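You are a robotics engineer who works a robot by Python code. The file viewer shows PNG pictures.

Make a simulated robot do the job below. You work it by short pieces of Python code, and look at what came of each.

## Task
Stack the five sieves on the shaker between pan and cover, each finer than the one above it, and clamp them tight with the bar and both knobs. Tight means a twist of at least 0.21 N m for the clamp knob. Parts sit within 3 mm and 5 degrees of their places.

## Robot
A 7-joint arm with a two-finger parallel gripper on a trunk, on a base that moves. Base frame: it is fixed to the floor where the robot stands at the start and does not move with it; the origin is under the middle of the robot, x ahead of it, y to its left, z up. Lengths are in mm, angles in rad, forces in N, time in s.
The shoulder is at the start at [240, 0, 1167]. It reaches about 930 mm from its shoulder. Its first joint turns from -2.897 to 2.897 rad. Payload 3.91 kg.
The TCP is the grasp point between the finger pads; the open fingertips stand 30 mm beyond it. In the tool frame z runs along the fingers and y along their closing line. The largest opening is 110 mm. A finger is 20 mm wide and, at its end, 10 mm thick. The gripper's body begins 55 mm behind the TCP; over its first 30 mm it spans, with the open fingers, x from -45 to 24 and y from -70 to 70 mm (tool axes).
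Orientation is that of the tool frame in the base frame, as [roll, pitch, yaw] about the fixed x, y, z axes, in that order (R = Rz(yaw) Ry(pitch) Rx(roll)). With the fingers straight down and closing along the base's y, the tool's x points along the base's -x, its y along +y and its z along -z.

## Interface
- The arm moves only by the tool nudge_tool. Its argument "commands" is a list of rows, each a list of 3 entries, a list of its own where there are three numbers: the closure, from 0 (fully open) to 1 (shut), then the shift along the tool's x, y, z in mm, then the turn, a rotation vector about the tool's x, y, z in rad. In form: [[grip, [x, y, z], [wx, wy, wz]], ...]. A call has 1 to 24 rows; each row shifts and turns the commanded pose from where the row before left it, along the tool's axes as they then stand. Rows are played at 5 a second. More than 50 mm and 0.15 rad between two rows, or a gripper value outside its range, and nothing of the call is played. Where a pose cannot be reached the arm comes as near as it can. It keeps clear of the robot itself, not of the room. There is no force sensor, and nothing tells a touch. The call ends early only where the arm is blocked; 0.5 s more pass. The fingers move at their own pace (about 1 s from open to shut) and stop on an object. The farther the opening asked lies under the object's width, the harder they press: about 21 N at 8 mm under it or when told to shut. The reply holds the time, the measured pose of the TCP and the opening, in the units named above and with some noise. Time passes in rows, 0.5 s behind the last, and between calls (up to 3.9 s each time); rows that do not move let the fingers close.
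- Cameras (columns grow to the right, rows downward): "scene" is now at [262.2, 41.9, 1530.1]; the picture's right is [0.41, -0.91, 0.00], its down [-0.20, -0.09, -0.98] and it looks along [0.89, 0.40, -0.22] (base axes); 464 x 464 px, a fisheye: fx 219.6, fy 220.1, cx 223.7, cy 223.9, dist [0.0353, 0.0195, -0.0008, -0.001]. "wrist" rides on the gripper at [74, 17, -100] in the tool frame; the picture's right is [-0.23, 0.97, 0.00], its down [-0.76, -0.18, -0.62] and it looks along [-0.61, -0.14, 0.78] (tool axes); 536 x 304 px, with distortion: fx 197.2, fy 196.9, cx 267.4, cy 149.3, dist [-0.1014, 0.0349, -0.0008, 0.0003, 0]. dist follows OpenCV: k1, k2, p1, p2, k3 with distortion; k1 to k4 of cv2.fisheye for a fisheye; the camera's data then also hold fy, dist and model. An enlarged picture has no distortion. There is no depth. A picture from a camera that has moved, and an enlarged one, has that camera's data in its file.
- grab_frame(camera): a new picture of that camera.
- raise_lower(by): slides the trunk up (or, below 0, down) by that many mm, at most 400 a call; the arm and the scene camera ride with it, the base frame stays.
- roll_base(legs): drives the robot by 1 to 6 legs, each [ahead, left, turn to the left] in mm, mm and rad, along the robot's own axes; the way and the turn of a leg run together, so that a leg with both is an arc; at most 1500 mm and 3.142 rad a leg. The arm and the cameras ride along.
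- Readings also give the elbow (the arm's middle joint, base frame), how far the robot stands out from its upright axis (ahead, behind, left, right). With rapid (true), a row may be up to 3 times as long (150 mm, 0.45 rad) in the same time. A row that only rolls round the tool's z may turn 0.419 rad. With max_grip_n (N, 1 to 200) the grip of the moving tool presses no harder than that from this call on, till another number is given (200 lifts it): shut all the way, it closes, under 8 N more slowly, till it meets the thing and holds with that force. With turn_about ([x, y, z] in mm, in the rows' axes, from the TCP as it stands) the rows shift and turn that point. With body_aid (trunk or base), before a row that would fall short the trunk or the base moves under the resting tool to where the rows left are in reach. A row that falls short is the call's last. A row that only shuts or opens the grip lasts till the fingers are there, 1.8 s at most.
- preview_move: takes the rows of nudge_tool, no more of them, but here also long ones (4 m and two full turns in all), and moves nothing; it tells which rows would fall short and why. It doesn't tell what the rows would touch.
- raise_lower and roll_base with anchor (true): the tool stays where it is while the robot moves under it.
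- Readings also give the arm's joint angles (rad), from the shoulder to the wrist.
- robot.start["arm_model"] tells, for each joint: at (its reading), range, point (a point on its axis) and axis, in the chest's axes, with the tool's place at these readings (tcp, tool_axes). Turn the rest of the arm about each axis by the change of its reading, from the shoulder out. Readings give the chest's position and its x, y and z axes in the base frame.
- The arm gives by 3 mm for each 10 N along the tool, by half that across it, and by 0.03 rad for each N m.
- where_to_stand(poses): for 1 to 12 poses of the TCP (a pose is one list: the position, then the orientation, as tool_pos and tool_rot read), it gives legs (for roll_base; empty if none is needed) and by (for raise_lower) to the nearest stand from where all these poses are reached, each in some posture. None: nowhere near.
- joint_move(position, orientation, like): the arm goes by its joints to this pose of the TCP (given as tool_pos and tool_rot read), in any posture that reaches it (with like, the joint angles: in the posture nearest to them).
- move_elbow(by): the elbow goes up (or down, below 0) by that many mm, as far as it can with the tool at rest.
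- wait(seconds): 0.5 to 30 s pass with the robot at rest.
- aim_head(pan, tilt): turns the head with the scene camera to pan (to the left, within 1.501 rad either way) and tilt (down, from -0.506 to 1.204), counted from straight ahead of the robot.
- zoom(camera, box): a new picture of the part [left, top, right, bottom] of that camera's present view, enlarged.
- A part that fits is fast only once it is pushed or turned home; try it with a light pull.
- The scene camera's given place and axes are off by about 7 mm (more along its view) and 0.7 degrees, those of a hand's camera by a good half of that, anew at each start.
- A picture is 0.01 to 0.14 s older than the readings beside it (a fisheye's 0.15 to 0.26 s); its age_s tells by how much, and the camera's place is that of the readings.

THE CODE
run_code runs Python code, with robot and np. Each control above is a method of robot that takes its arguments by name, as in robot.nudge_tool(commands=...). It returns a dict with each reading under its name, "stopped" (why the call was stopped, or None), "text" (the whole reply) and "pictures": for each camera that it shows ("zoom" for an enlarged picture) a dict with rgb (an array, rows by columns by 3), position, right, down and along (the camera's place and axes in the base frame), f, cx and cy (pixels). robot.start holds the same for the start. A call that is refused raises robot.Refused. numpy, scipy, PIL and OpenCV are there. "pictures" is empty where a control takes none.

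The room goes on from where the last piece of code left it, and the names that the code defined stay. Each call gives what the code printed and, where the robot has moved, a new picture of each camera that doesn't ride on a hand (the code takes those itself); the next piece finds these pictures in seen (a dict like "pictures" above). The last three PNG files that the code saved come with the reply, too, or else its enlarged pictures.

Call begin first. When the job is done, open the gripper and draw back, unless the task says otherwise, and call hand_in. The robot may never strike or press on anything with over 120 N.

Request:
begin()

```text
The code runs in /workdir/runs/start0.
time: 0.0
tool_pos: [496.7, 327.4, 1275.6]
tool_rot: [3.141, 0.001, 3.141]
gripper_width: 109.9
joint angles: [0.066, 1.97, -1.052, 1.73, -1.052, 1.97, -1.265]
elbow: [567.2, 7.4, 1322.5]
trunk travel left (down, up): [-682.0, 0.0]
robot x, y, heading: [1.5, -0.1, 0.001]
stands out: [637.0, 340.0, 398.0, 340.0]
chest position: [140.5, -0.8, 1167.7]
chest axes: [[1.0, 0.0, 0.0], [0.0, 1.0, 0.0], [0.0, 0.0, 1.0]]
head pan, tilt: [0.426, 0.223]
at 0 s; pictures: scene
```

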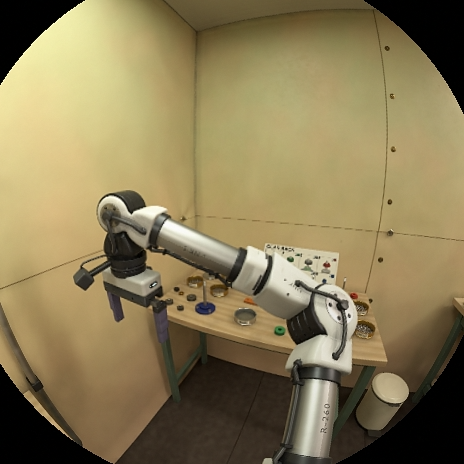

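```python
import json
from PIL import Image
s=robot.start
for k,v in s.items():
    if k!='pictures': print(k, v)
for k,v in s['pictures'].items(): print(k,{a:b for a,b in v.items() if a!='rgb'})
r=robot.zoom(camera='scene',box=[150,230,290,370])
Image.fromarray(r['pictures']['zoom']['rgb']).save('a.png')
print({a:b for a,b in r['pictures']['zoom'].items() if a!='rgb'}, r['pictures']['zoom']['rgb'].shape)
r=robot.zoom(camera='scene',box=[260,230,400,370])
Image.fromarray(r['pictures']['zoom']['rgb']).save('b.png')
r=robot.grab_frame(camera='wrist')
Image.fromarray(r['pictures']['wrist']['rgb']).save('c.png')
print(r)
```

```text
stopped None
text time: 0.0
tool_pos: [496.7, 327.4, 1275.6]
tool_rot: [3.141, 0.001, 3.141]
gripper_width: 109.9
joint angles: [0.066, 1.97, -1.052, 1.73, -1.052, 1.97, -1.265]
elbow: [567.2, 7.4, 1322.5]
trunk travel left (down, up): [-682.0, 0.0]
robot x, y, heading: [1.5, -0.1, 0.001]
stands out: [637.0, 340.0, 398.0, 340.0]
chest position: [140.5, -0.8, 1167.7]
chest axes: [[1.0, 0.0, 0.0], [0.0, 1.0, 0.0], [0.0, 0.0, 1.0]]
head pan, tilt: [0.426, 0.223]
time 0.0
tool_pos [496.7, 327.4, 1275.6]
tool_rot [3.141, 0.001, 3.141]
gripper_width 109.9
joint angles [0.066, 1.97, -1.052, 1.73, -1.052, 1.97, -1.265]
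elbow [567.2, 7.4, 1322.5]
trunk travel left (down, up) [-682.0, 0.0]
robot x, y, heading [1.5, -0.1, 0.001]
stands out [637.0, 340.0, 398.0, 340.0]
chest position [140.5, -0.8, 1167.7]
chest axes [[1.0, 0.0, 0.0], [0.0, 1.0, 0.0], [0.0, 0.0, 1.0]]
head pan, tilt [0.426, 0.223]
arm_model {'at': [0.06702, 1.97117, -1.05226, 1.7291, -1.05191, 1.97065, -1.26449], 'range': [[-2.86234, 2.86234], [-1.15192, 2.16421], [-2.56563, 2.56563], [0.03491, 2.56563], [-2.86234, 2.86234], [-2.00713, 2.00713], [-3.00197, 3.00197]], 'point': [[100.0, 0.0, 100.0], [100.0, 0.0, 0.0], [199.2, -6.7, 42.1], [426.0, 8.8, 156.4], [425.3, 112.8, 217.4], [357.3, 327.7, 312.7], [357.3, 327.8, 242.7]], 'axis': [[0.0, 0.0, -1.0], [-0.0669, -0.9978, 0.0], [0.9189, -0.0616, 0.3897], [-0.3709, -0.4719, 0.7999], [-0.2777, 0.8782, 0.3893], [-0.9535, -0.3015, 0.0], [-0.0001, 0.0001, -1.0]], 'slides': [False, False, False, False, False, False, False], 'tcp': [357.3, 327.8, 107.7], 'tool_axes': [[-1.0, 0.0, 0.0001], [0.0, 1.0, 0.0001], [-0.0001, 0.0001, -1.0]]}
scene {'position': array([ 262.2,   41.9, 1530.1]), 'right': array([ 0.413 , -0.9107,  0.    ]), 'down': array([-0.2017, -0.0915, -0.9752]), 'along': array([ 0.8881,  0.4027, -0.2215]), 'f': 219.6, 'cx': 223.7, 'cy': 223.9, 'fy': 220.1, 'dist': array([ 0.0353,  0.0195, -0.0008, -0.001 ]), 'model': 'fisheye', 'age_s': 0.245}
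wrist {'position': array([ 424.8,  344.5, 1374.4]), 'right': array([ 0.2266,  0.9739, -0.    ]), 'down': array([ 0.7612, -0.177 ,  0.6239]), 'along': array([ 0.6077, -0.1414, -0.7814]), 'f': 197.2, 'cx': 267.4, 'cy': 149.3, 'fy': 196.9, 'dist': array([-0.1014,  0.0349, -0.0008,  0.0003,  0.    ]), 'model': 'radial', 'age_s': 0.028}
{'position': array([ 262.2,   41.9, 1530.1]), 'right': array([ 0.413 , -0.9107,  0.    ]), 'down': array([-0.2017, -0.0915, -0.9752]), 'along': array([ 0.8881,  0.4027, -0.2215]), 'f': 606.3, 'cx': 244.8, 'cy': -17.0, 'age_s': 0.245} (464, 464, 3)
{'stopped': None, 'text': 'taken', 'taken': '', 'pictures': {'wrist': {'position': array([ 424.8,  344.5, 1374.4]), 'right': array([ 0.2266,  0.9739, -0.    ]), 'down': array([ 0.7612, -0.177 ,  0.6239]), 'along': array([ 0.6077, -0.1414, -0.7814]), 'f': 197.2, 'cx': 267.4, 'cy': 149.3, 'fy': 196.9, 'dist': array([-0.1014,  0.0349, -0.0008,  0.0003,  0.    ]), 'model': 'radial', 'age_s': 0.028, 'rgb': array([[[ 83,  91,  64],
        [ 82,  91,  65],
        [ 81,  90,  64],
        ...,
        [239, 206, 143],
        [238, 205, 142],
        [239, 207, 143]],

       [[ 82,  91,  63],
        [ 82,  90,  63],
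        [ 83,  90,  64],
        ...,
        [241, 207, 145],
        [240, 206, 144],
        [241, 208, 145]],

       [[ 82,  90,  62],
        [ 82,  89,  62],
        [ 83,  90,  63],
        ...,
        [241, 207, 145],
        [242, 208, 145],
        [240, 206, 143]],

       ...,

       [[131, 112,  79],
        [132, 113,  80],
        [133, 115,  82],
        ...,
        [203, 189, 154],
        [201, 188, 153],
        [203, 190, 154]],

       [[130, 111,  80],
        [131, 112,  80],
        [132, 114,  81],
        ...,
        [202, 188, 153],
        [203, 189, 154],
        [202, 189, 153]],

       [[130, 111,  81],
        [132, 113,  81],
        [132, 113,  81],
        ...,
        [204, 190, 155],
        [204, 190, 155],
        [203, 190, 154]]], shape=(304, 536, 3), dtype=uint8)}}}
at 0 s; pictures: a.png, b.png, c.png
```

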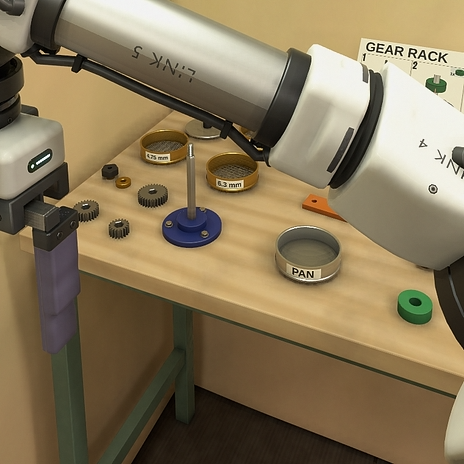

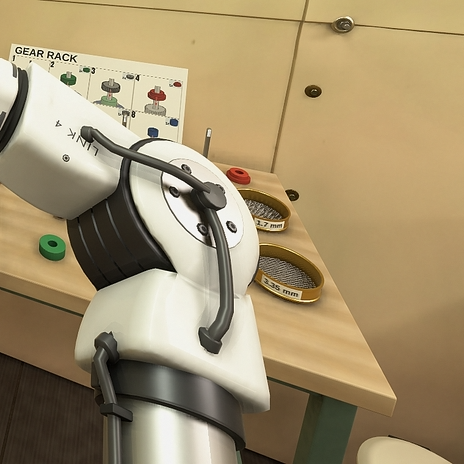

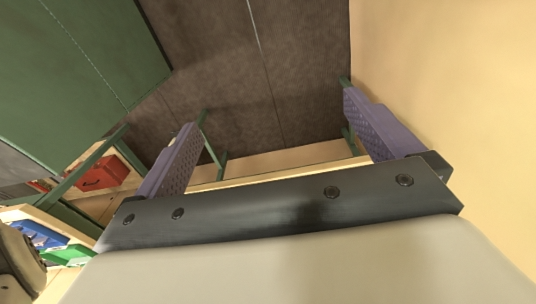

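```python
import cv2, time
from scipy.spatial.transform import Rotation as Rot
np.set_printoptions(precision=3,suppress=True,linewidth=150)
def Rm(rpy): return Rot.from_euler('xyz',rpy).as_matrix()
def ray(p,u,v):
    fx=p['f']; fy=p.get('fy',fx)
    K=np.array([[fx,0,p['cx']],[0,fy,p['cy']],[0,0,1.]])
    pt=np.array([[[u,v]]],float)
    if p.get('model')=='fisheye':
        xy=cv2.fisheye.undistortPoints(pt,K,np.array(p['dist'],float))[0,0]
    elif p.get('model')=='radial':
        xy=cv2.undistortPointsIter(pt,K,np.array(p['dist'],float),None,None,(3,100,1e-9))[0,0]
    else: xy=np.array([(u-p['cx'])/fx,(v-p['cy'])/fy])
    d=xy[0]*np.array(p['right'])+xy[1]*np.array(p['down'])+np.array(p['along'])
    return d/np.linalg.norm(d)
def onz(p,u,v,z):
    d=ray(p,u,v); o=np.array(p['position']); return o+d*(z-o[2])/d[2]
def proj(p,P):
    P=np.atleast_2d(np.array(P,float))-np.array(p['position'])
    C=np.stack([P@np.array(p['right']),P@np.array(p['down']),P@np.array(p['along'])],1)
    fx=p['f']; fy=p.get('fy',fx)
    if p.get('model')=='fisheye':
        r=np.hypot(C[:,0],C[:,1]); th=np.arctan2(r,C[:,2]); k=p['dist']
        td=th*(1+k[0]*th**2+k[1]*th**4+k[2]*th**6+k[3]*th**8)
        x=C[:,0]/r*td; y=C[:,1]/r*td
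    else:
        x=C[:,0]/C[:,2]; y=C[:,1]/C[:,2]
        if p.get('model')=='radial':
            k1,k2,p1,p2,k3=p['dist']; r2=x*x+y*y; g=1+k1*r2+k2*r2*r2+k3*r2**3
            x,y=x*g+2*p1*x*y+p2*(r2+2*x*x), y*g+p1*(r2+2*y*y)+2*p2*x*y
    return np.stack([fx*x+p['cx'],fy*y+p['cy']],1)
def tri(obs):
    A=np.zeros((3,3));b=np.zeros(3)
    for p,u,v in obs:
        d=ray(p,u,v);M=np.eye(3)-np.outer(d,d);A+=M;b+=M@np.array(p['position'])
    X=np.linalg.solve(A,b)
    return X,[float(np.linalg.norm(proj(p,X)[0]-[u,v])) for p,u,v in obs]
def save(p,name,s=1):
    im=p['rgb'] if isinstance(p,dict) else p
    if s!=1: im=cv2.resize(im,None,fx=s,fy=s,interpolation=cv2.INTER_CUBIC)
    Image.fromarray(im).save(name)
def grab(c): return robot.grab_frame(camera=c)['pictures'][c]
def zoom(c,box): return robot.zoom(camera=c,box=[int(b) for b in box])['pictures']['zoom']
r=robot.aim_head(pan=-0.5,tilt=0.6); print(r['text'])
p=grab('scene'); save(p,'a.png',2)
r=robot.aim_head(pan=0.9,tilt=0.7)
p=grab('scene'); save(p,'b.png',2)
r=robot.aim_head(pan=0.0,tilt=0.6)
```

```text
time: 1.6
tool_pos: [496.7, 327.4, 1275.6]
tool_rot: [3.141, 0.001, 3.141]
gripper_width: 109.9
joint angles: [0.066, 1.97, -1.052, 1.73, -1.052, 1.97, -1.265]
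elbow: [567.2, 7.4, 1322.5]
trunk travel left (down, up): [-682.0, 0.0]
robot x, y, heading: [1.5, -0.1, 0.001]
stands out: [637.0, 340.0, 398.0, 340.0]
chest position: [140.5, -0.8, 1167.7]
chest axes: [[1.0, 0.0, 0.0], [0.0, 1.0, 0.0], [0.0, 0.0, 1.0]]
head pan, tilt: [-0.497, 0.6]
at 5 s; pictures: scene, a.png, b.png
```

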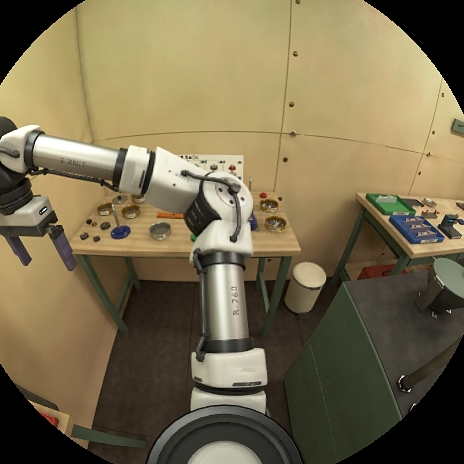

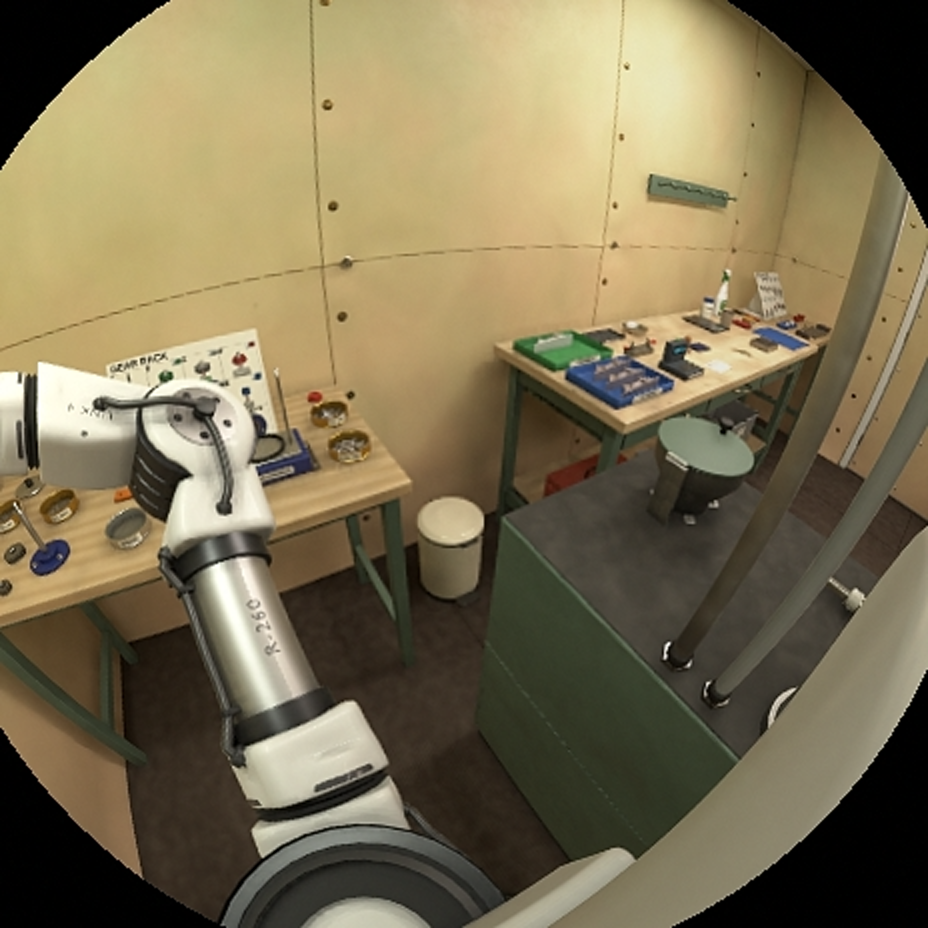

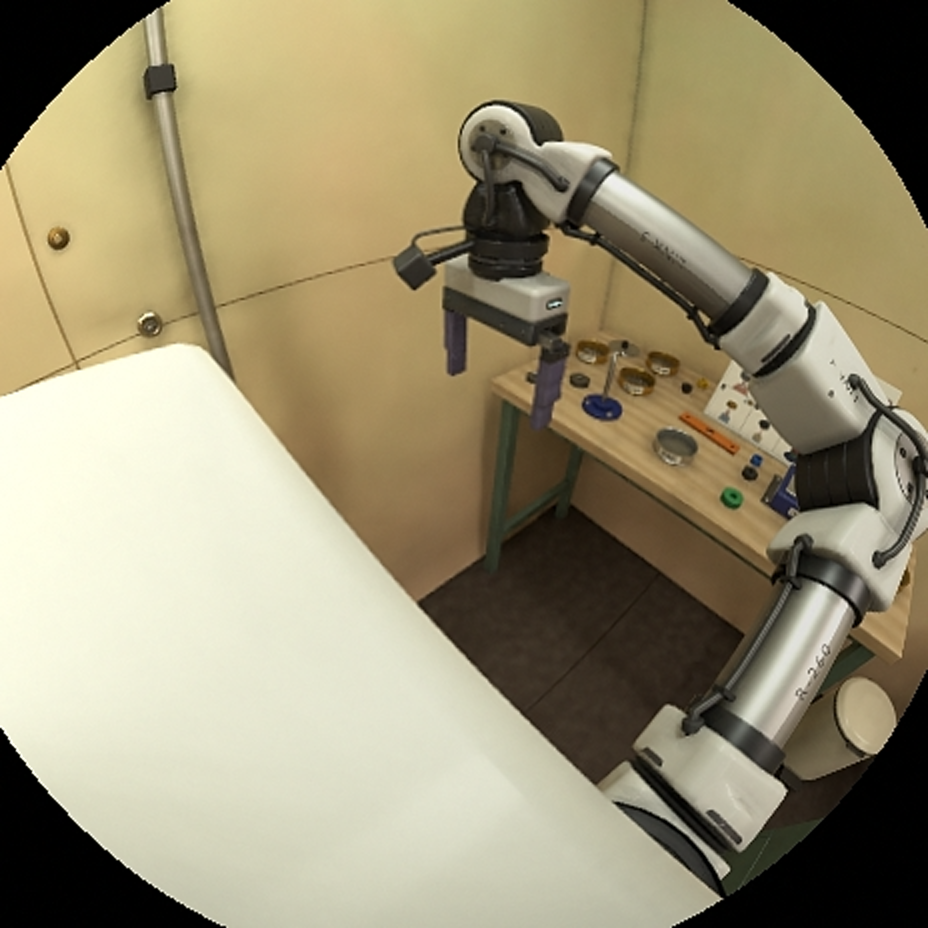

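```python
p=seen['scene']; print({a:b for a,b in p.items() if a!='rgb'})
for n,(u,v) in dict(legFL=(125,333),legFR=(266,336),legBL=(140,289),cab=(284,381),cab2=(291,430),wallL=(98,400),wallB=(200,282),bin=(298,313)).items(): print(n,onz(p,u,v,0))
for z in (750,800,850,900):
    print(z,onz(p,301,250,z),onz(p,76,251,z),onz(p,277,193,z))
r=robot.move_elbow(by=-250); print(r['text'])
```

```text
{'position': array([ 265.1,    0.1, 1492.6]), 'right': array([ 0., -1.,  0.]), 'down': array([-0.566, -0.   , -0.825]), 'along': array([ 0.825,  0.   , -0.566]), 'f': 219.6, 'cx': 223.7, 'cy': 223.9, 'fy': 220.1, 'dist': array([ 0.035,  0.019, -0.001, -0.001]), 'model': 'fisheye', 'age_s': 0.245}
legFL [987.38  746.218   0.   ]
legFR [1005.794 -306.668    0.   ]
legBL [1428.422  739.127    0.   ]
cab [ 659.551 -387.431    0.   ]
cab2 [ 342.661 -388.333    0.   ]
wallL [459.301 802.267  -0.   ]
wallB [1536.556  210.083    0.   ]
bin [1189.277 -591.599   -0.   ]
750 [1105.085 -407.837  750.   ] [1073.363  848.4    750.   ] [1770.782 -412.128  750.   ]
800 [1048.528 -380.37   800.   ] [1018.942  791.283  800.   ] [1669.403 -384.372  800.   ]
850 [ 991.971 -352.903  850.   ] [964.521 734.166 850.   ] [1568.024 -356.616  850.   ]
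900 [ 935.414 -325.436  900.   ] [910.1   677.049 900.   ] [1466.645 -328.861  900.   ]
time: 5.8
tool_pos: [497.0, 327.7, 1275.3]
tool_rot: [3.141, -0.001, 3.141]
gripper_width: 109.9
joint angles: [0.044, 1.932, -1.025, 1.73, -1.08, 2.007, -1.241]
elbow: [570.7, 13.5, 1310.5]
out of reach, approached as far as the arm can: row 1
trunk travel left (down, up): [-682.0, 0.0]
robot x, y, heading: [1.5, -0.1, 0.001]
stands out: [642.0, 340.0, 398.0, 340.0]
chest position: [140.7, -0.6, 1168.2]
chest axes: [[1.0, 0.0, -0.0003], [0.0, 1.0, -0.0002], [0.0003, 0.0002, 1.0]]
head pan, tilt: [0.0, 0.6]
at 6 s; pictures: scene
```

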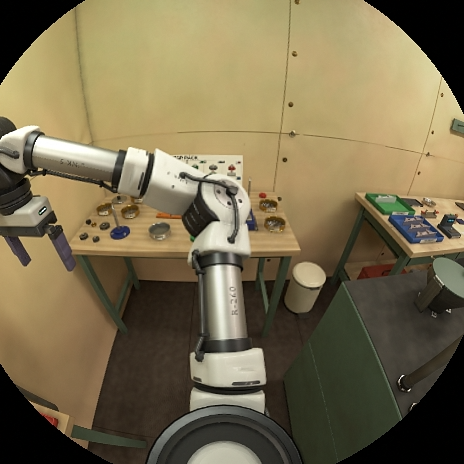

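```python
AM=robot.start['arm_model']
def fk(q,full=False):
    T=np.eye(4); pts=[]
    for i in range(7):
        a=np.array(AM['axis'][i],float);a/=np.linalg.norm(a);pt=np.array(AM['point'][i],float)
        pts.append((T@np.r_[pt,1])[:3])
        R=Rot.from_rotvec(a*(q[i]-AM['at'][i])).as_matrix()
        M=np.eye(4);M[:3,:3]=R;M[:3,3]=pt-R@pt
        T=T@M
    P=(T@np.r_[AM['tcp'],1])[:3]; R=T[:3,:3]@np.array(AM['tool_axes']).T
    return (P,R,np.array(pts)) if full else (P,R)
print(fk(np.zeros(7),True))
def state():
    return robot.wait(seconds=0.5)
def show(r):
    print('t',r['time'],'pos',r['tool_pos'],'rot',r['tool_rot'],'w',r['gripper_width'],'q',r['joint angles'],'elb',r['elbow'],'base',r['robot x, y, heading'],'trunk',r['trunk travel left (down, up)'],'stopped',r['stopped'])
    for l in r['text'].split('\n'):
        if not any(l.startswith(k) for k in ['time','tool_','gripper_w','joint ang','elbow:','trunk travel','robot x','stands out','chest','head pan']): print('  !!',l)
r=state(); show(r); print(r.keys())
```

```text
(array([  99.74 ,   -0.058, -924.959]), array([[-1., -0., -0.],
       [-0.,  1., -0.],
       [ 0., -0., -1.]]), array([[ 100.   ,    0.   ,  100.   ],
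       [ 100.   ,    0.   ,    0.   ],
       [ 100.018,   -0.049, -107.972],
       [ 135.272,   -0.046, -359.964],
       [  99.927,   -0.026, -475.239],
       [  99.862,   -0.069, -719.959],
       [  99.759,   -0.038, -789.959]]))
t 6.3 pos [496.7, 327.4, 1275.5] rot [3.141, 0.001, 3.141] w 109.9 q [0.044, 1.934, -1.025, 1.73, -1.08, 2.007, -1.241] elb [570.5, 15.4, 1315.1] base [1.5, -0.1, 0.001] trunk [-682.0, 0.0] stopped None
dict_keys(['stopped', 'text', 'time', 'tool_pos', 'tool_rot', 'gripper_width', 'joint angles', 'elbow', 'trunk travel left (down, up)', 'robot x, y, heading', 'stands out', 'chest position', 'chest axes', 'head pan, tilt', 'pictures'])
at 6 s; pictures: scene
```

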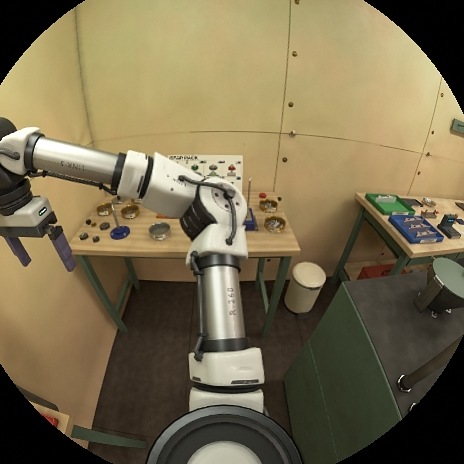

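```python
G={'grip':0.0,'r':r}
def cur(r=None):
    r=r or G['r']; return np.array(r['tool_pos'],float),Rm(r['tool_rot'])
def Rdown(yaw=0.0):
    # fingers down; yaw=0: closing along base y, camera on the robot's side
    return Rot.from_euler('z',yaw).as_matrix()@np.diag([-1.,1,-1])
def rpy(R): return Rot.from_matrix(R).as_euler('xyz').tolist()
def mkrows(P0,R0,P1,R1,grip,step=40,astep=0.12,nmin=1):
    rv=Rot.from_matrix(R0.T@R1).as_rotvec(); d=np.array(P1,float)-P0
    n=int(max(nmin,np.ceil(np.linalg.norm(d)/step),np.ceil(np.linalg.norm(rv)/astep)))
    rows=[];R=R0.copy()
    for i in range(n):
        rows.append([float(grip),(R.T@d/n).tolist(),(rv/n).tolist()])
        R=R@Rot.from_rotvec(rv/n).as_matrix()
    return rows
def play(rows,quiet=False,**kw):
    for i in range(0,len(rows),24):
        r=robot.nudge_tool(commands=rows[i:i+24],**kw); G['r']=r
        bad=r['stopped'] or 'out of reach' in r['text'] or 'blocked' in r['text']
        if bad: show(r); G['bad']=True; return r
    G['bad']=False
    if not quiet: show(r)
    return r
def go(P=None,R=None,grip=None,step=40,astep=0.12,quiet=False,nmin=1,**kw):
    P0,R0=cur()
    if grip is not None: G['grip']=grip
    rows=mkrows(P0,R0,P0 if P is None else P,R0 if R is None else R,G['grip'],step,astep,nmin)
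    return play(rows,quiet,**kw)
def prev(P,R):
    P0,R0=cur()
    rv=Rot.from_matrix(R0.T@R).as_rotvec()
    return robot.preview_move(commands=[[G['grip'],(R0.T@(np.array(P)-P0)).tolist(),rv.tolist()]])['text']
print(prev([480,380,930],Rdown(0)))
r=go([480,380,930],Rdown(0))
```

```text
every row is in reach
t 8.4 pos [478.8, 381.3, 929.7] rot [-3.141, 0.001, 3.141] w 109.9 q [-0.017, 1.581, -1.663, 1.991, -1.599, 1.484, -1.131] elb [597.3, 44.3, 1168.3] base [1.5, -0.1, 0.001] trunk [-682.0, 0.0] stopped None
  !! joints allow a turn about the tool's z of: [4.189, -1.745]
at 8 s; pictures: scene
```

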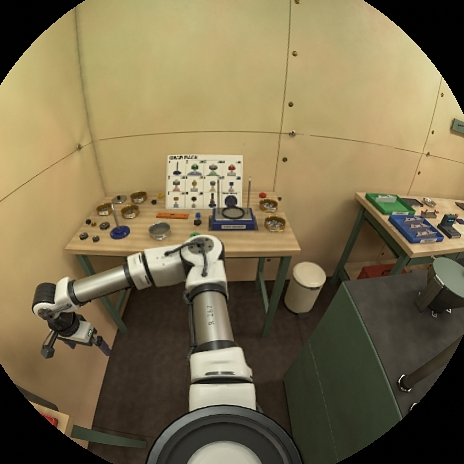

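```python
Z0=[zoom('scene',b) for b in ([75,175,160,260],[140,165,225,250],[205,165,295,255])]
for p,n in zip(Z0,'abc'): save(p,n+'.png',2)
```

```text
at 8 s; pictures: a.png, b.png, c.png
```

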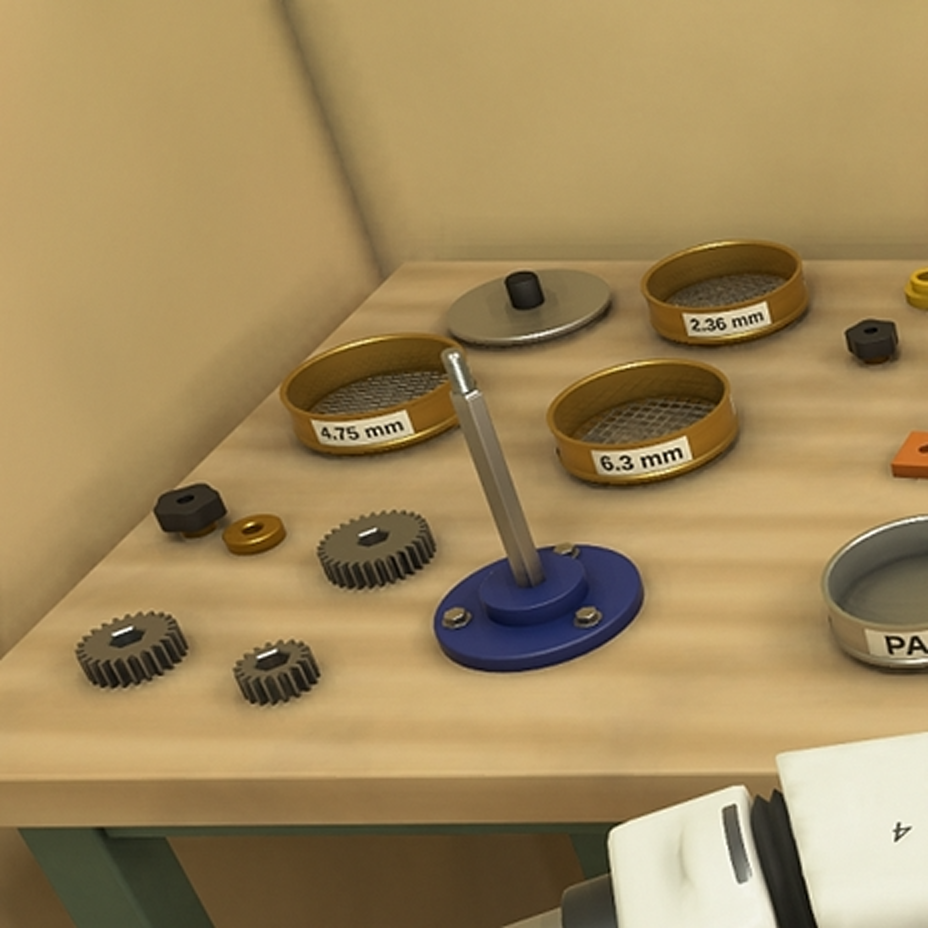

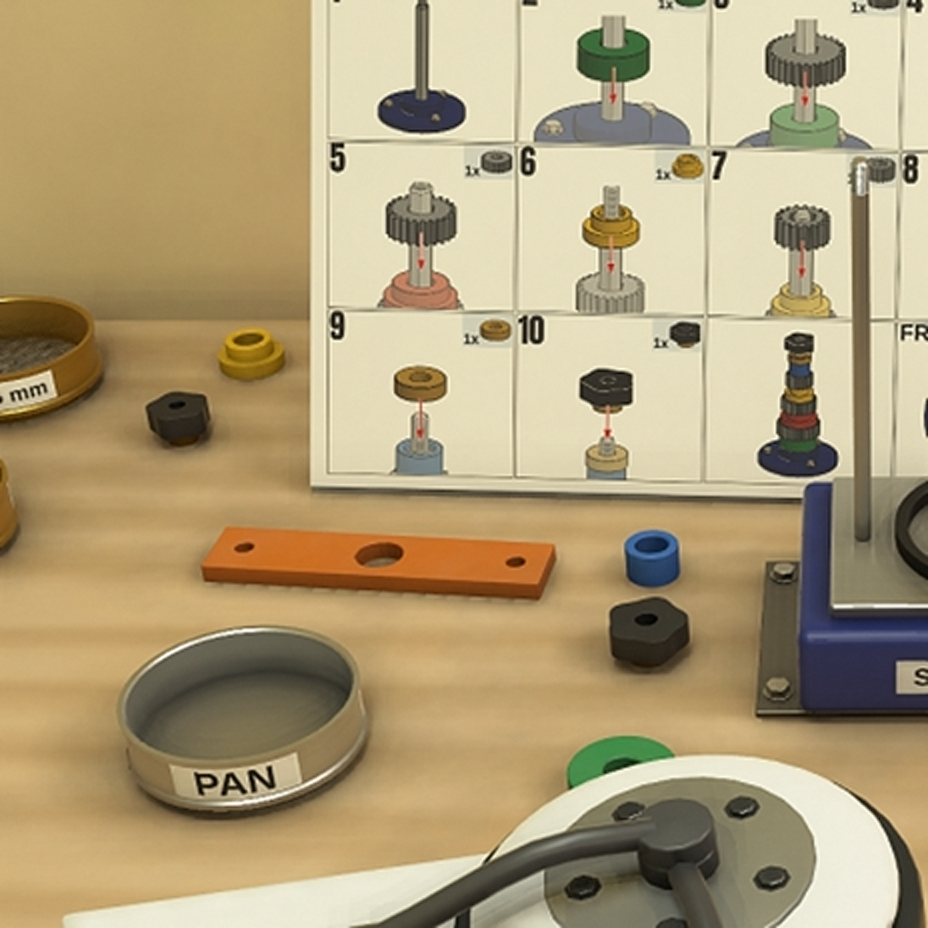

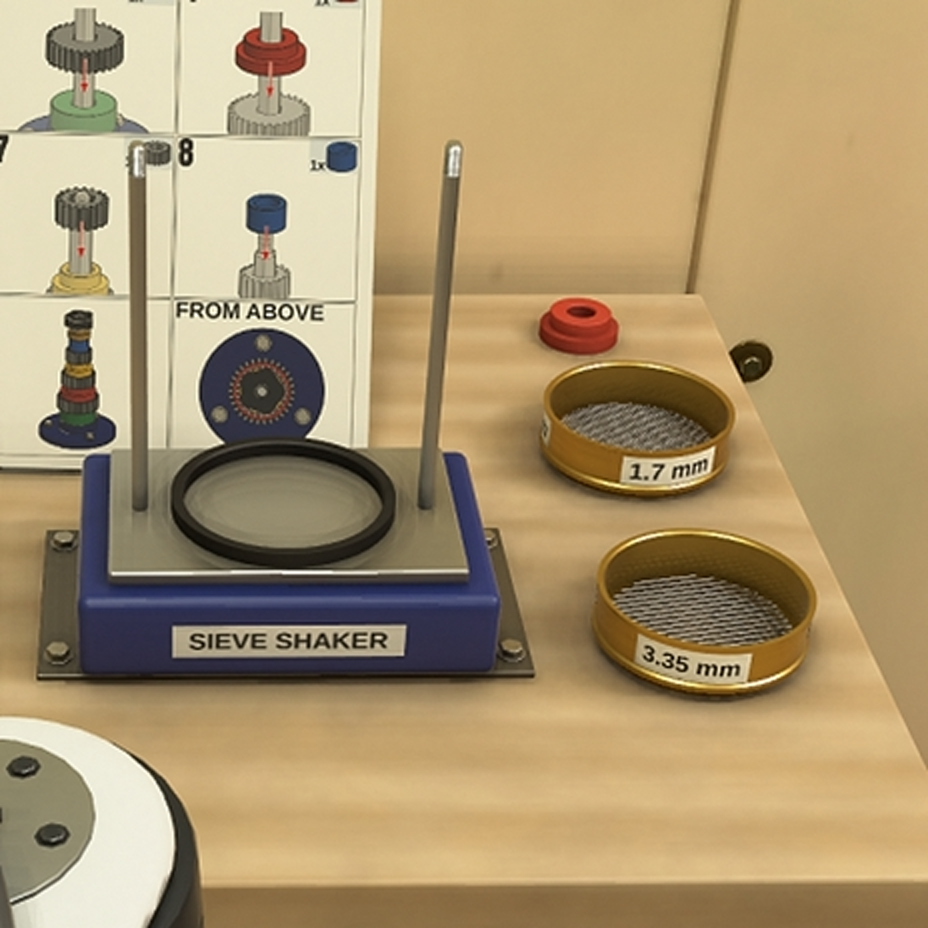

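```python
def z2(u): return (u+0.5)/2-0.5
pts={'s475':(0,378,415),'s63':(0,645,445),'s236':(0,727,310),'cover':(0,528,310),'kA':(0,195,528),'kB':(0,872,355),'post':(0,540,610),'pan':(1,248,745),'kC':(1,650,655),'bar':(1,378,568),'s17':(2,635,450),'s335':(2,703,640),'shFL':(2,38,680),'shFR':(2,535,678),'tblBR':(2,702,294),'cardL':(1,311,490),'cardR':(2,365,470)}
for k,(i,u,v) in pts.items(): print(k,onz(Z0[i],z2(u),z2(v),850))
r=robot.roll_base(legs=[[250,120,0]]); G['r']=r; show(r)
r=robot.aim_head(pan=0.0,tilt=0.7)
```

```text
s475 [1335.577  739.275  850.   ]
s63 [1297.64   546.389  850.   ]
s236 [1485.76   555.831  850.   ]
cover [1485.689  702.317  850.   ]
kA [1201.652  785.408  850.   ]
kB [1417.989  430.747  850.   ]
post [1118.557  540.14   850.   ]
pan [1116.81   316.659  850.   ]
kC [1191.962  133.109  850.   ]
bar [1273.251  285.817  850.   ]
s17 [1368.021 -262.507  850.   ]
s335 [1173.872 -264.518  850.   ]
shFL [1138.916   76.16   850.   ]
shFR [1140.722 -173.57   850.   ]
tblBR [1574.864 -342.491  850.   ]
cardL [1354.866  339.605  850.   ]
cardR [1344.916 -101.789  850.   ]
t 14.4 pos [665.9, 467.4, 929.4] rot [3.141, 0.001, 3.141] w 109.9 q [-0.016, 1.581, -1.662, 1.993, -1.599, 1.484, -1.131] elb [783.6, 130.7, 1169.2] base [187.8, 86.7, -0.001] trunk [-681.0, 1.0] stopped stopped in leg 1: the robot was blocked (the scanner: something stands in the base's way); the commanded pose is now the measured one
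  !! stopped in leg 1: the robot was blocked (the scanner: something stands in the base's way); the commanded pose is now the measured one
at 15 s; pictures: scene
```

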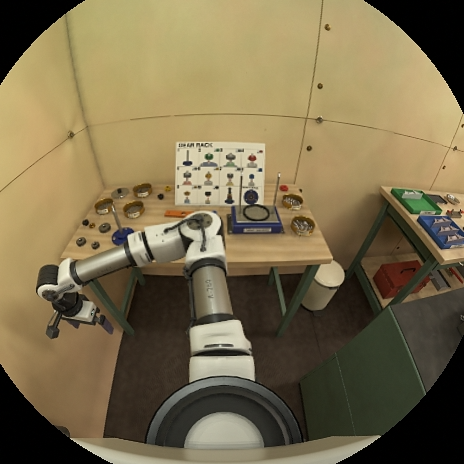

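```python
r=robot.aim_head(pan=0.8,tilt=1.2); pL=grab('scene'); save(pL,'a.png',2)
r=robot.aim_head(pan=-0.8,tilt=1.2); pR=grab('scene'); save(pR,'b.png',2)
r=robot.aim_head(pan=0,tilt=1.2); pC=grab('scene'); save(pC,'c.png',2)
print(r['text'])
```

```text
time: 20.6
tool_pos: [665.8, 467.4, 929.4]
tool_rot: [3.141, 0.001, 3.141]
gripper_width: 109.9
joint angles: [-0.016, 1.581, -1.662, 1.993, -1.599, 1.484, -1.131]
elbow: [783.6, 130.7, 1169.2]
trunk travel left (down, up): [-681.0, 1.0]
robot x, y, heading: [187.8, 86.7, -0.001]
stands out: [662.0, 340.0, 450.0, 340.0]
chest position: [327.6, 88.2, 1167.4]
chest axes: [[1.0, -0.0007, 0.0], [0.0007, 1.0, 0.0], [0.0, 0.0, 1.0]]
head pan, tilt: [0.0, 1.199]
at 21 s; pictures: scene, a.png, b.png, c.png
```

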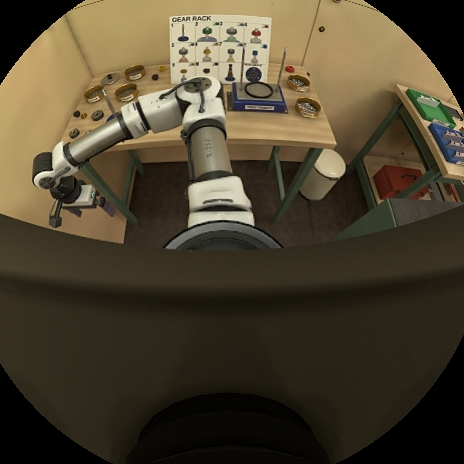

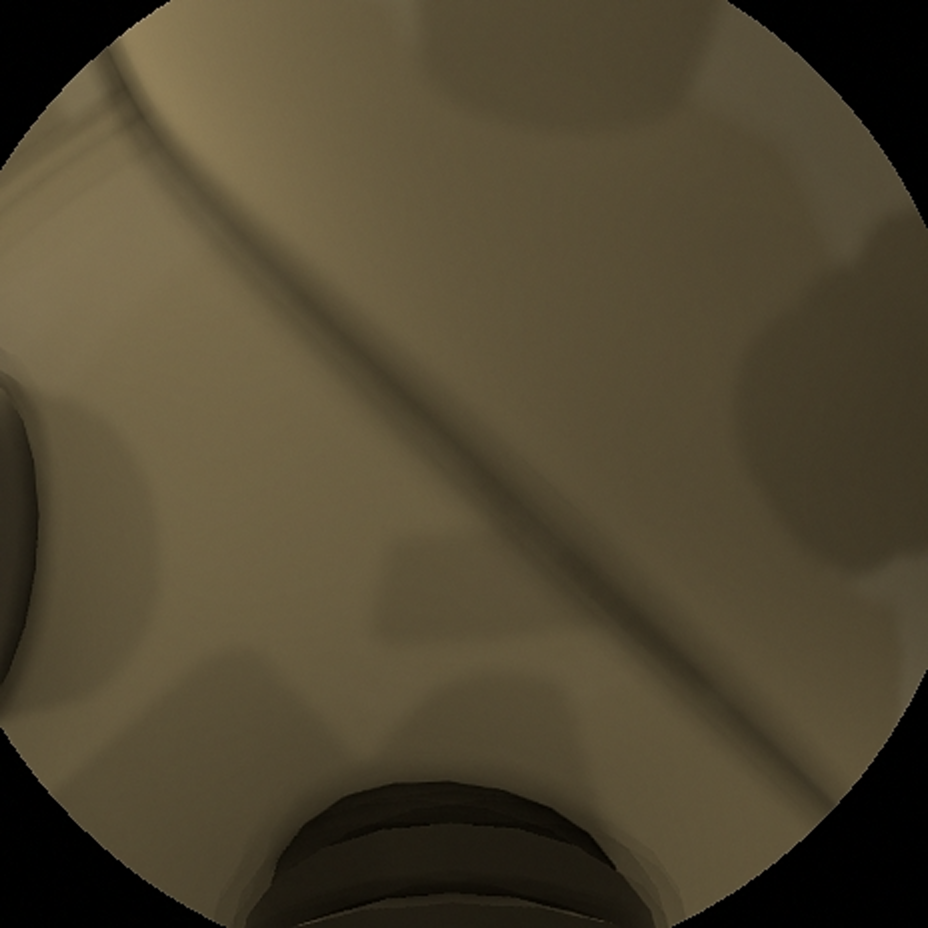

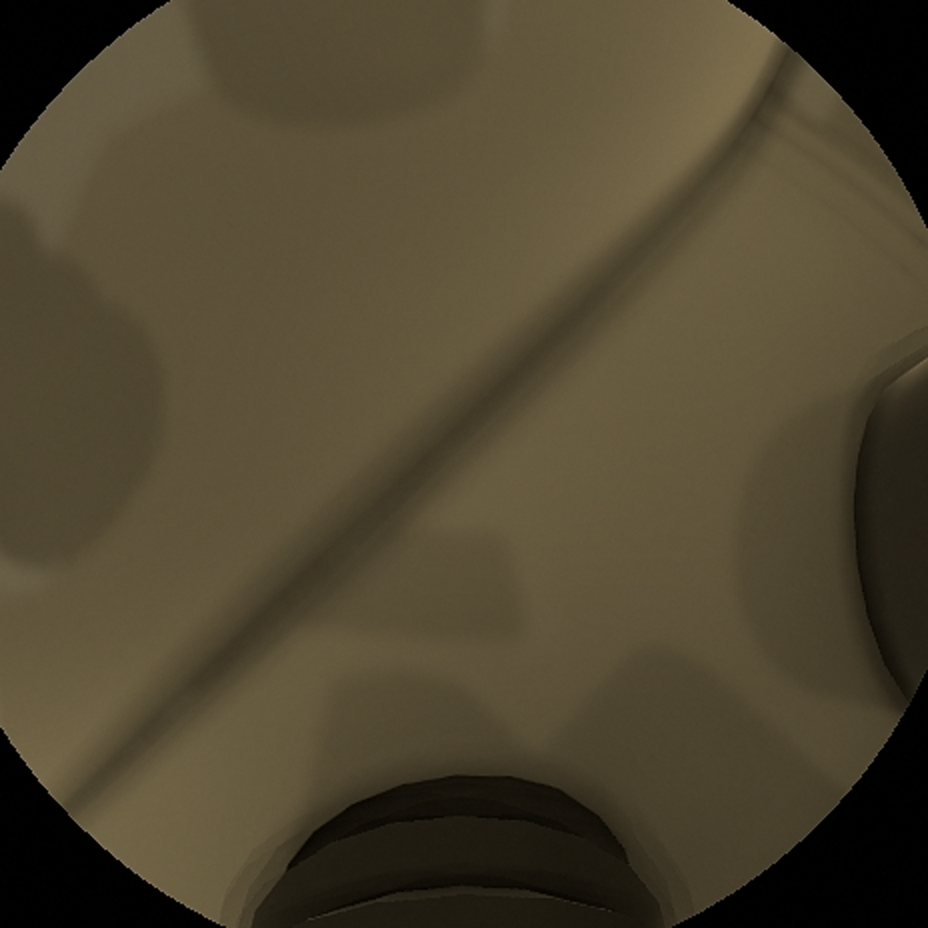

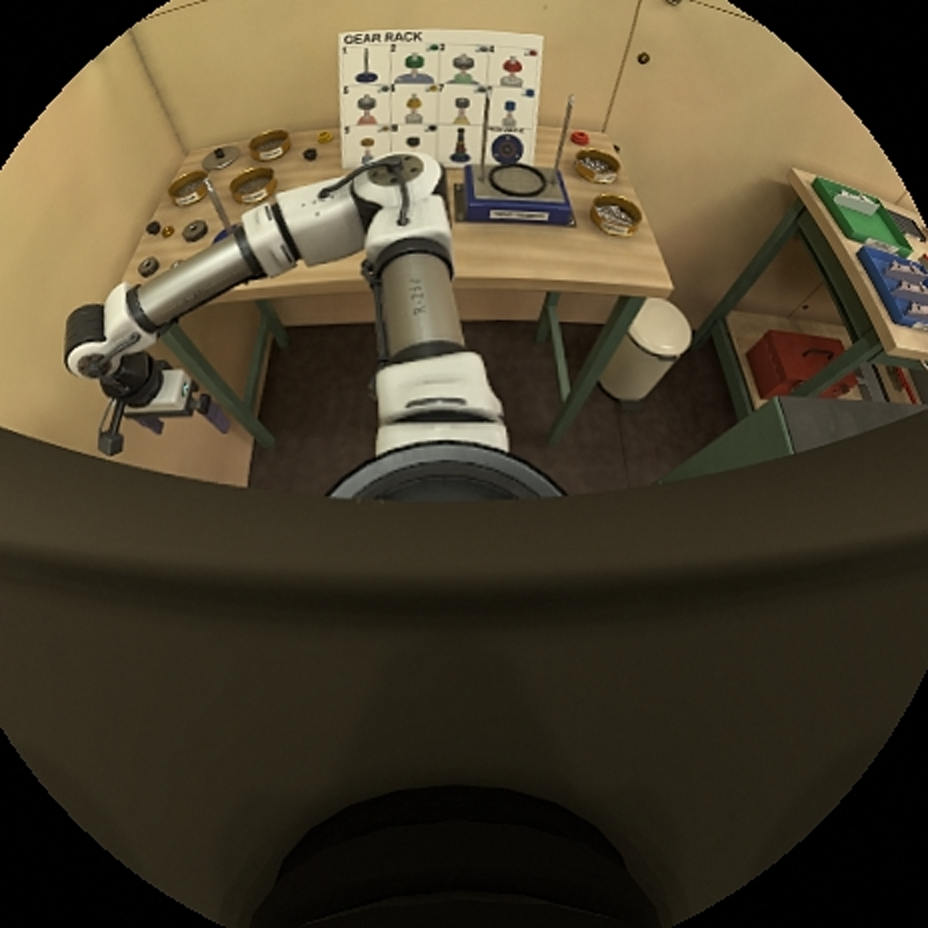

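```python
p0=dict(robot.start['pictures']['scene']); p0.update(position=np.array([265.1,0.1,1492.6]),right=np.array([0,-1.,0]),down=np.array([-0.566,0,-0.825]),along=np.array([0.825,0,-0.566]))
print(onz(p0,146,443,0), onz(p0,70,415,850),onz(p0,70,415,750))
r=robot.aim_head(pan=0,tilt=0.7); G['r']=r
r=go([665,400,1000],Rdown(np.pi*0.5))
r=go([665,400,1000],Rdown(np.pi*0.9))
w=grab('wrist'); save(w,'a.png',2); print({a:b for a,b in w.items() if a!='rgb'})
```

```text
[255.952 439.197   0.   ] [285.496 417.746 850.   ] [288.67  482.739 750.   ]
t 25.1 pos [664.6, 400.2, 1000.0] rot [-3.138, -0.001, -1.57] w 109.9 q [0.176, 1.653, -1.499, 2.183, -1.463, 1.585, -2.702] elb [785.3, 59.7, 1198.7] base [187.8, 86.7, -0.001] trunk [-681.0, 1.0] stopped None
  !! joints allow a turn about the tool's z of: [5.76, -0.175]
t 26.4 pos [663.9, 401.2, 999.8] rot [3.139, -0.001, -1.254] w 109.9 q [0.147, 1.424, -1.381, 2.182, -1.581, 1.812, -3.009] elb [785.6, 71.0, 1120.2] base [187.7, 86.7, -0.001] trunk [-681.0, 1.0] stopped None
  !! out of reach, approached as far as the arm can: row 4 (row 4: joint 7 at its end (1 is at the shoulder); short by 1.0 mm and 0.122 rad)
  !! joints allow a turn about the tool's z of: [5.934, 0.0]
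{'position': array([ 671.4,  325.2, 1098.5]), 'right': array([-0.996, -0.089,  0.003]), 'down': array([-0.068,  0.781,  0.621]), 'along': array([-0.058,  0.619, -0.784]), 'f': 197.2, 'cx': 267.4, 'cy': 149.3, 'fy': 196.9, 'dist': array([-0.101,  0.035, -0.001,  0.   ,  0.   ]), 'model': 'radial', 'age_s': 0.053}
at 26 s; pictures: scene, a.png
```

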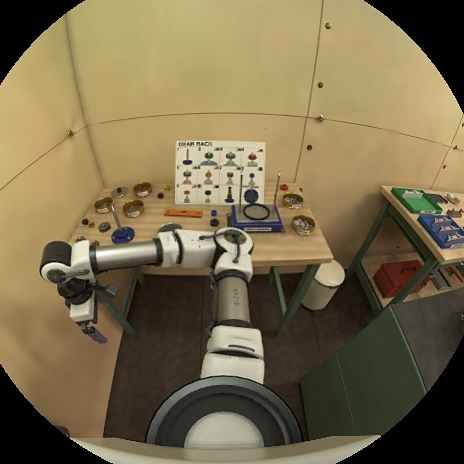

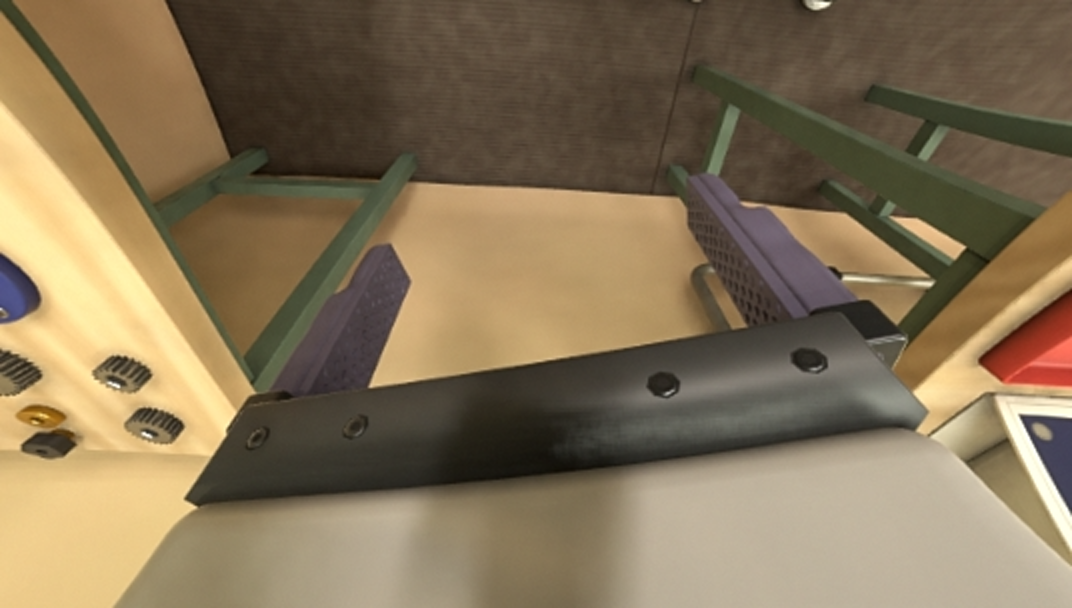

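```python
r=go([700,330,1180],Rdown(0))
r=robot.roll_base(legs=[[0,-55,0],[400,0,0]]); G['r']=r; show(r)
```

```text
t 30.1 pos [700.9, 329.6, 1181.2] rot [-3.142, -0.004, -3.14] w 109.9 q [0.435, 1.944, -1.147, 2.073, -1.031, 1.73, -1.377] elb [738.6, -22.1, 1313.4] base [187.8, 86.7, -0.001] trunk [-681.0, 1.0] stopped None
  !! joints allow a turn about the tool's z of: [4.363, -1.745]
t 33.4 pos [1097.8, 279.2, 1181.3] rot [3.141, -0.001, -3.137] w 109.9 q [0.436, 1.944, -1.147, 2.075, -1.031, 1.73, -1.377] elb [1140.2, -72.8, 1313.2] base [588.6, 33.8, 0.008] trunk [-681.0, 2.0] stopped None
at 33 s; pictures: scene
```

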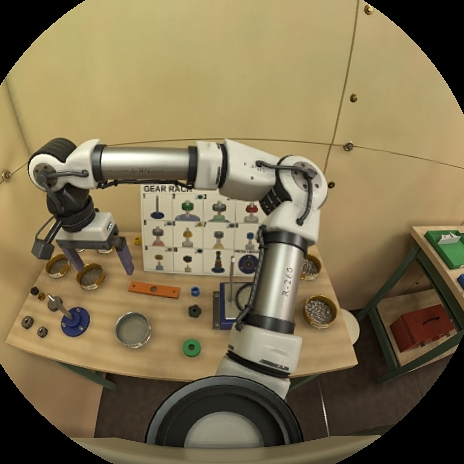

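```python
pS=grab('scene')
Z1=[zoom('scene',b) for b in ([10,240,120,350],[105,260,215,370])]
for p,n in zip(Z1,'ab'): save(p,n+'.png',2)
w=grab('wrist'); save(w,'c.png',2)
```

```text
at 33 s; pictures: a.png, b.png, c.png
```

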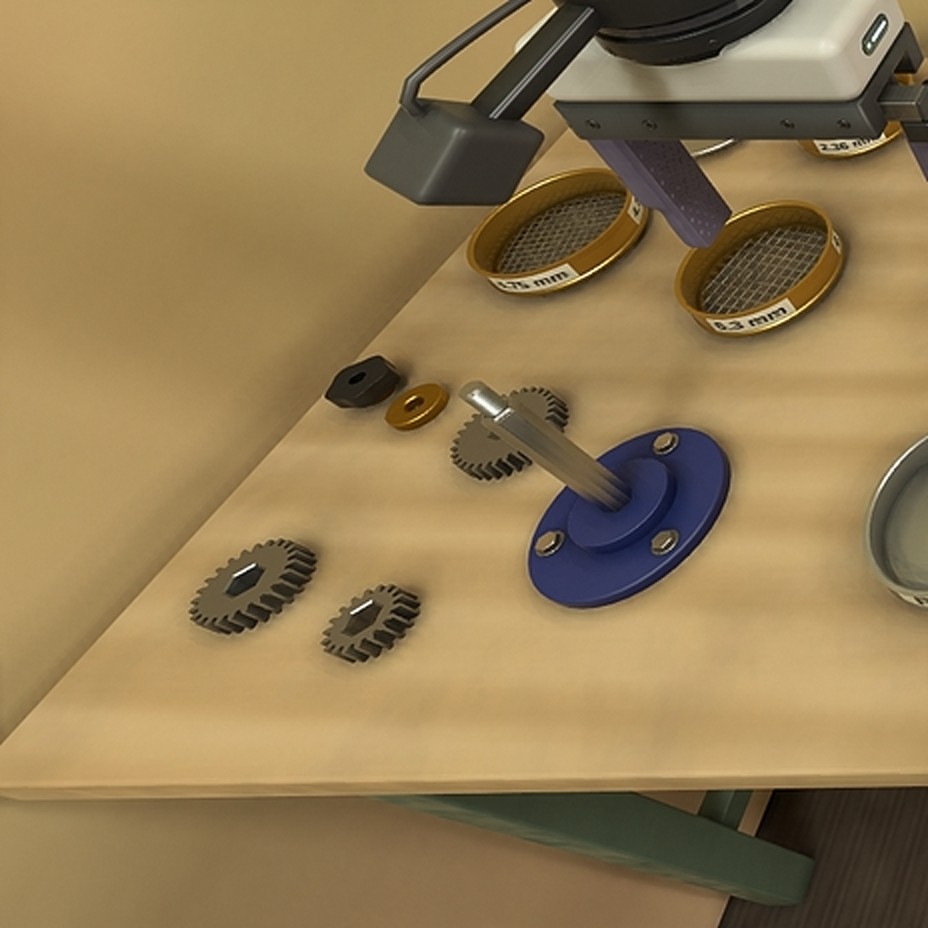

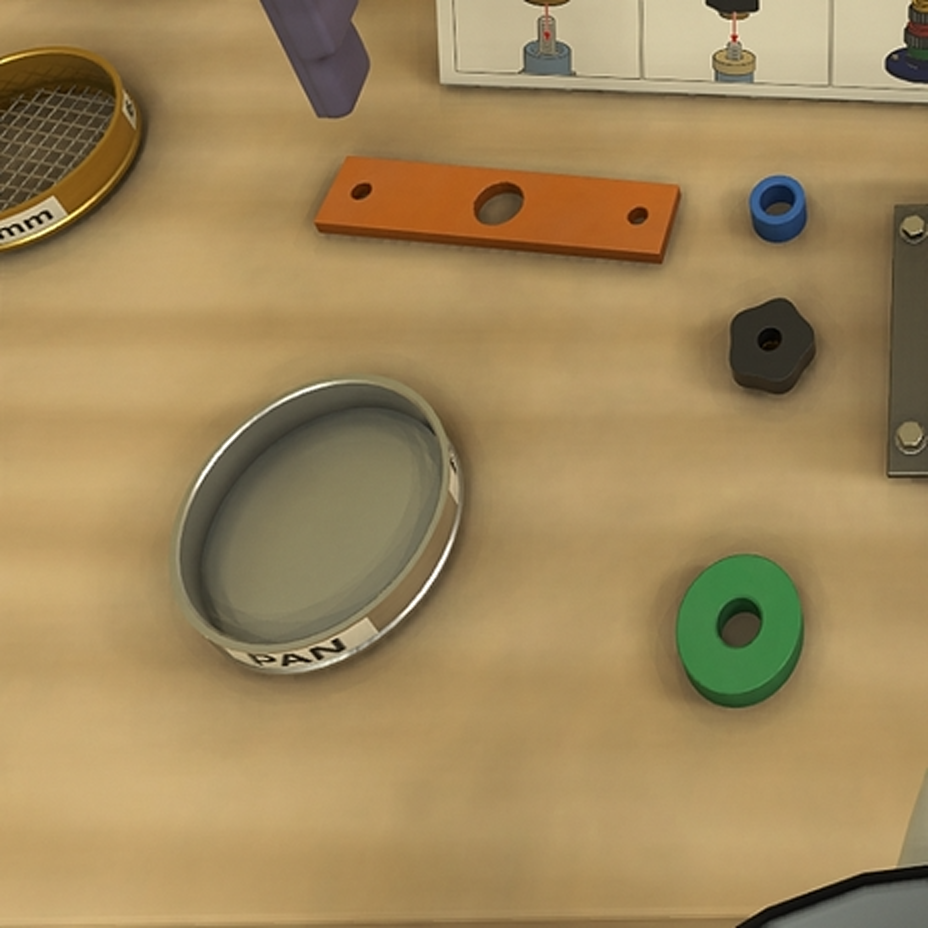

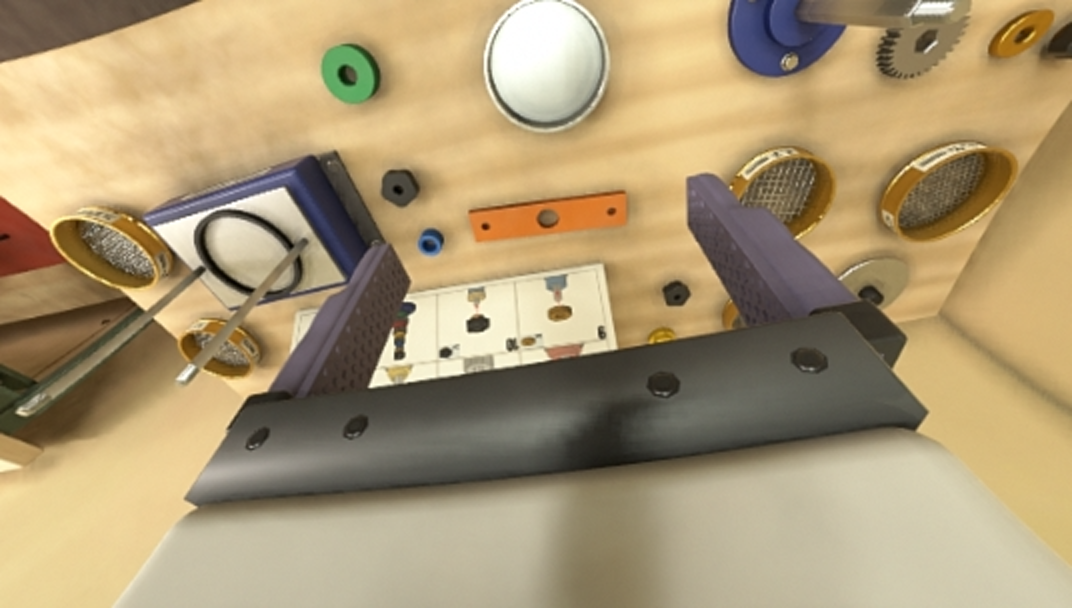

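```python
def zoomP(c,P,half,base=None):
    b=base or grab(c); u,v=proj(b,P)[0]
    H,W=b['rgb'].shape[:2]
    l=int(np.clip(round(u-half),0,W-2*half)); t=int(np.clip(round(v-half),0,H-2*half))
    return zoom(c,[l,t,l+2*half,t+2*half])
a=zoom('wrist',[180,74,220,114]); b=zoom('wrist',[318,127,358,167]); c=zoomP('scene',[1195,780,865],14)
print(a['rgb'].shape,c['rgb'].shape,{k:v for k,v in a.items() if k!='rgb'})
f=lambda p: cv2.resize(p['rgb'],(464,464))
save(np.hstack([f(a),f(b),f(c)]),'a.png')
d=zoom('scene',[140,185,270,285]); save(d,'b.png',2); print(d['rgb'].shape)
e=zoom('wrist',[120,0,420,170]); save(e,'c.png',2); print(e['rgb'].shape,{k:v for k,v in e.items() if k!='rgb'})
```

```text
(306, 536, 3) (464, 464, 3) {'position': array([1025.3,  295.8, 1280.3]), 'right': array([ 0.224,  0.975, -0.001]), 'down': array([ 0.764, -0.175,  0.621]), 'along': array([ 0.605, -0.14 , -0.784]), 'f': 1432.2, 'cx': 769.6, 'cy': 565.1, 'age_s': 0.047}
(464, 464, 3)
(306, 536, 3) {'position': array([1025.3,  295.8, 1280.3]), 'right': array([ 0.224,  0.975, -0.001]), 'down': array([ 0.764, -0.175,  0.621]), 'along': array([ 0.605, -0.14 , -0.784]), 'f': 327.1, 'cx': 263.4, 'cy': 268.3, 'age_s': 0.047}
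at 33 s; pictures: a.png, b.png, c.png
```

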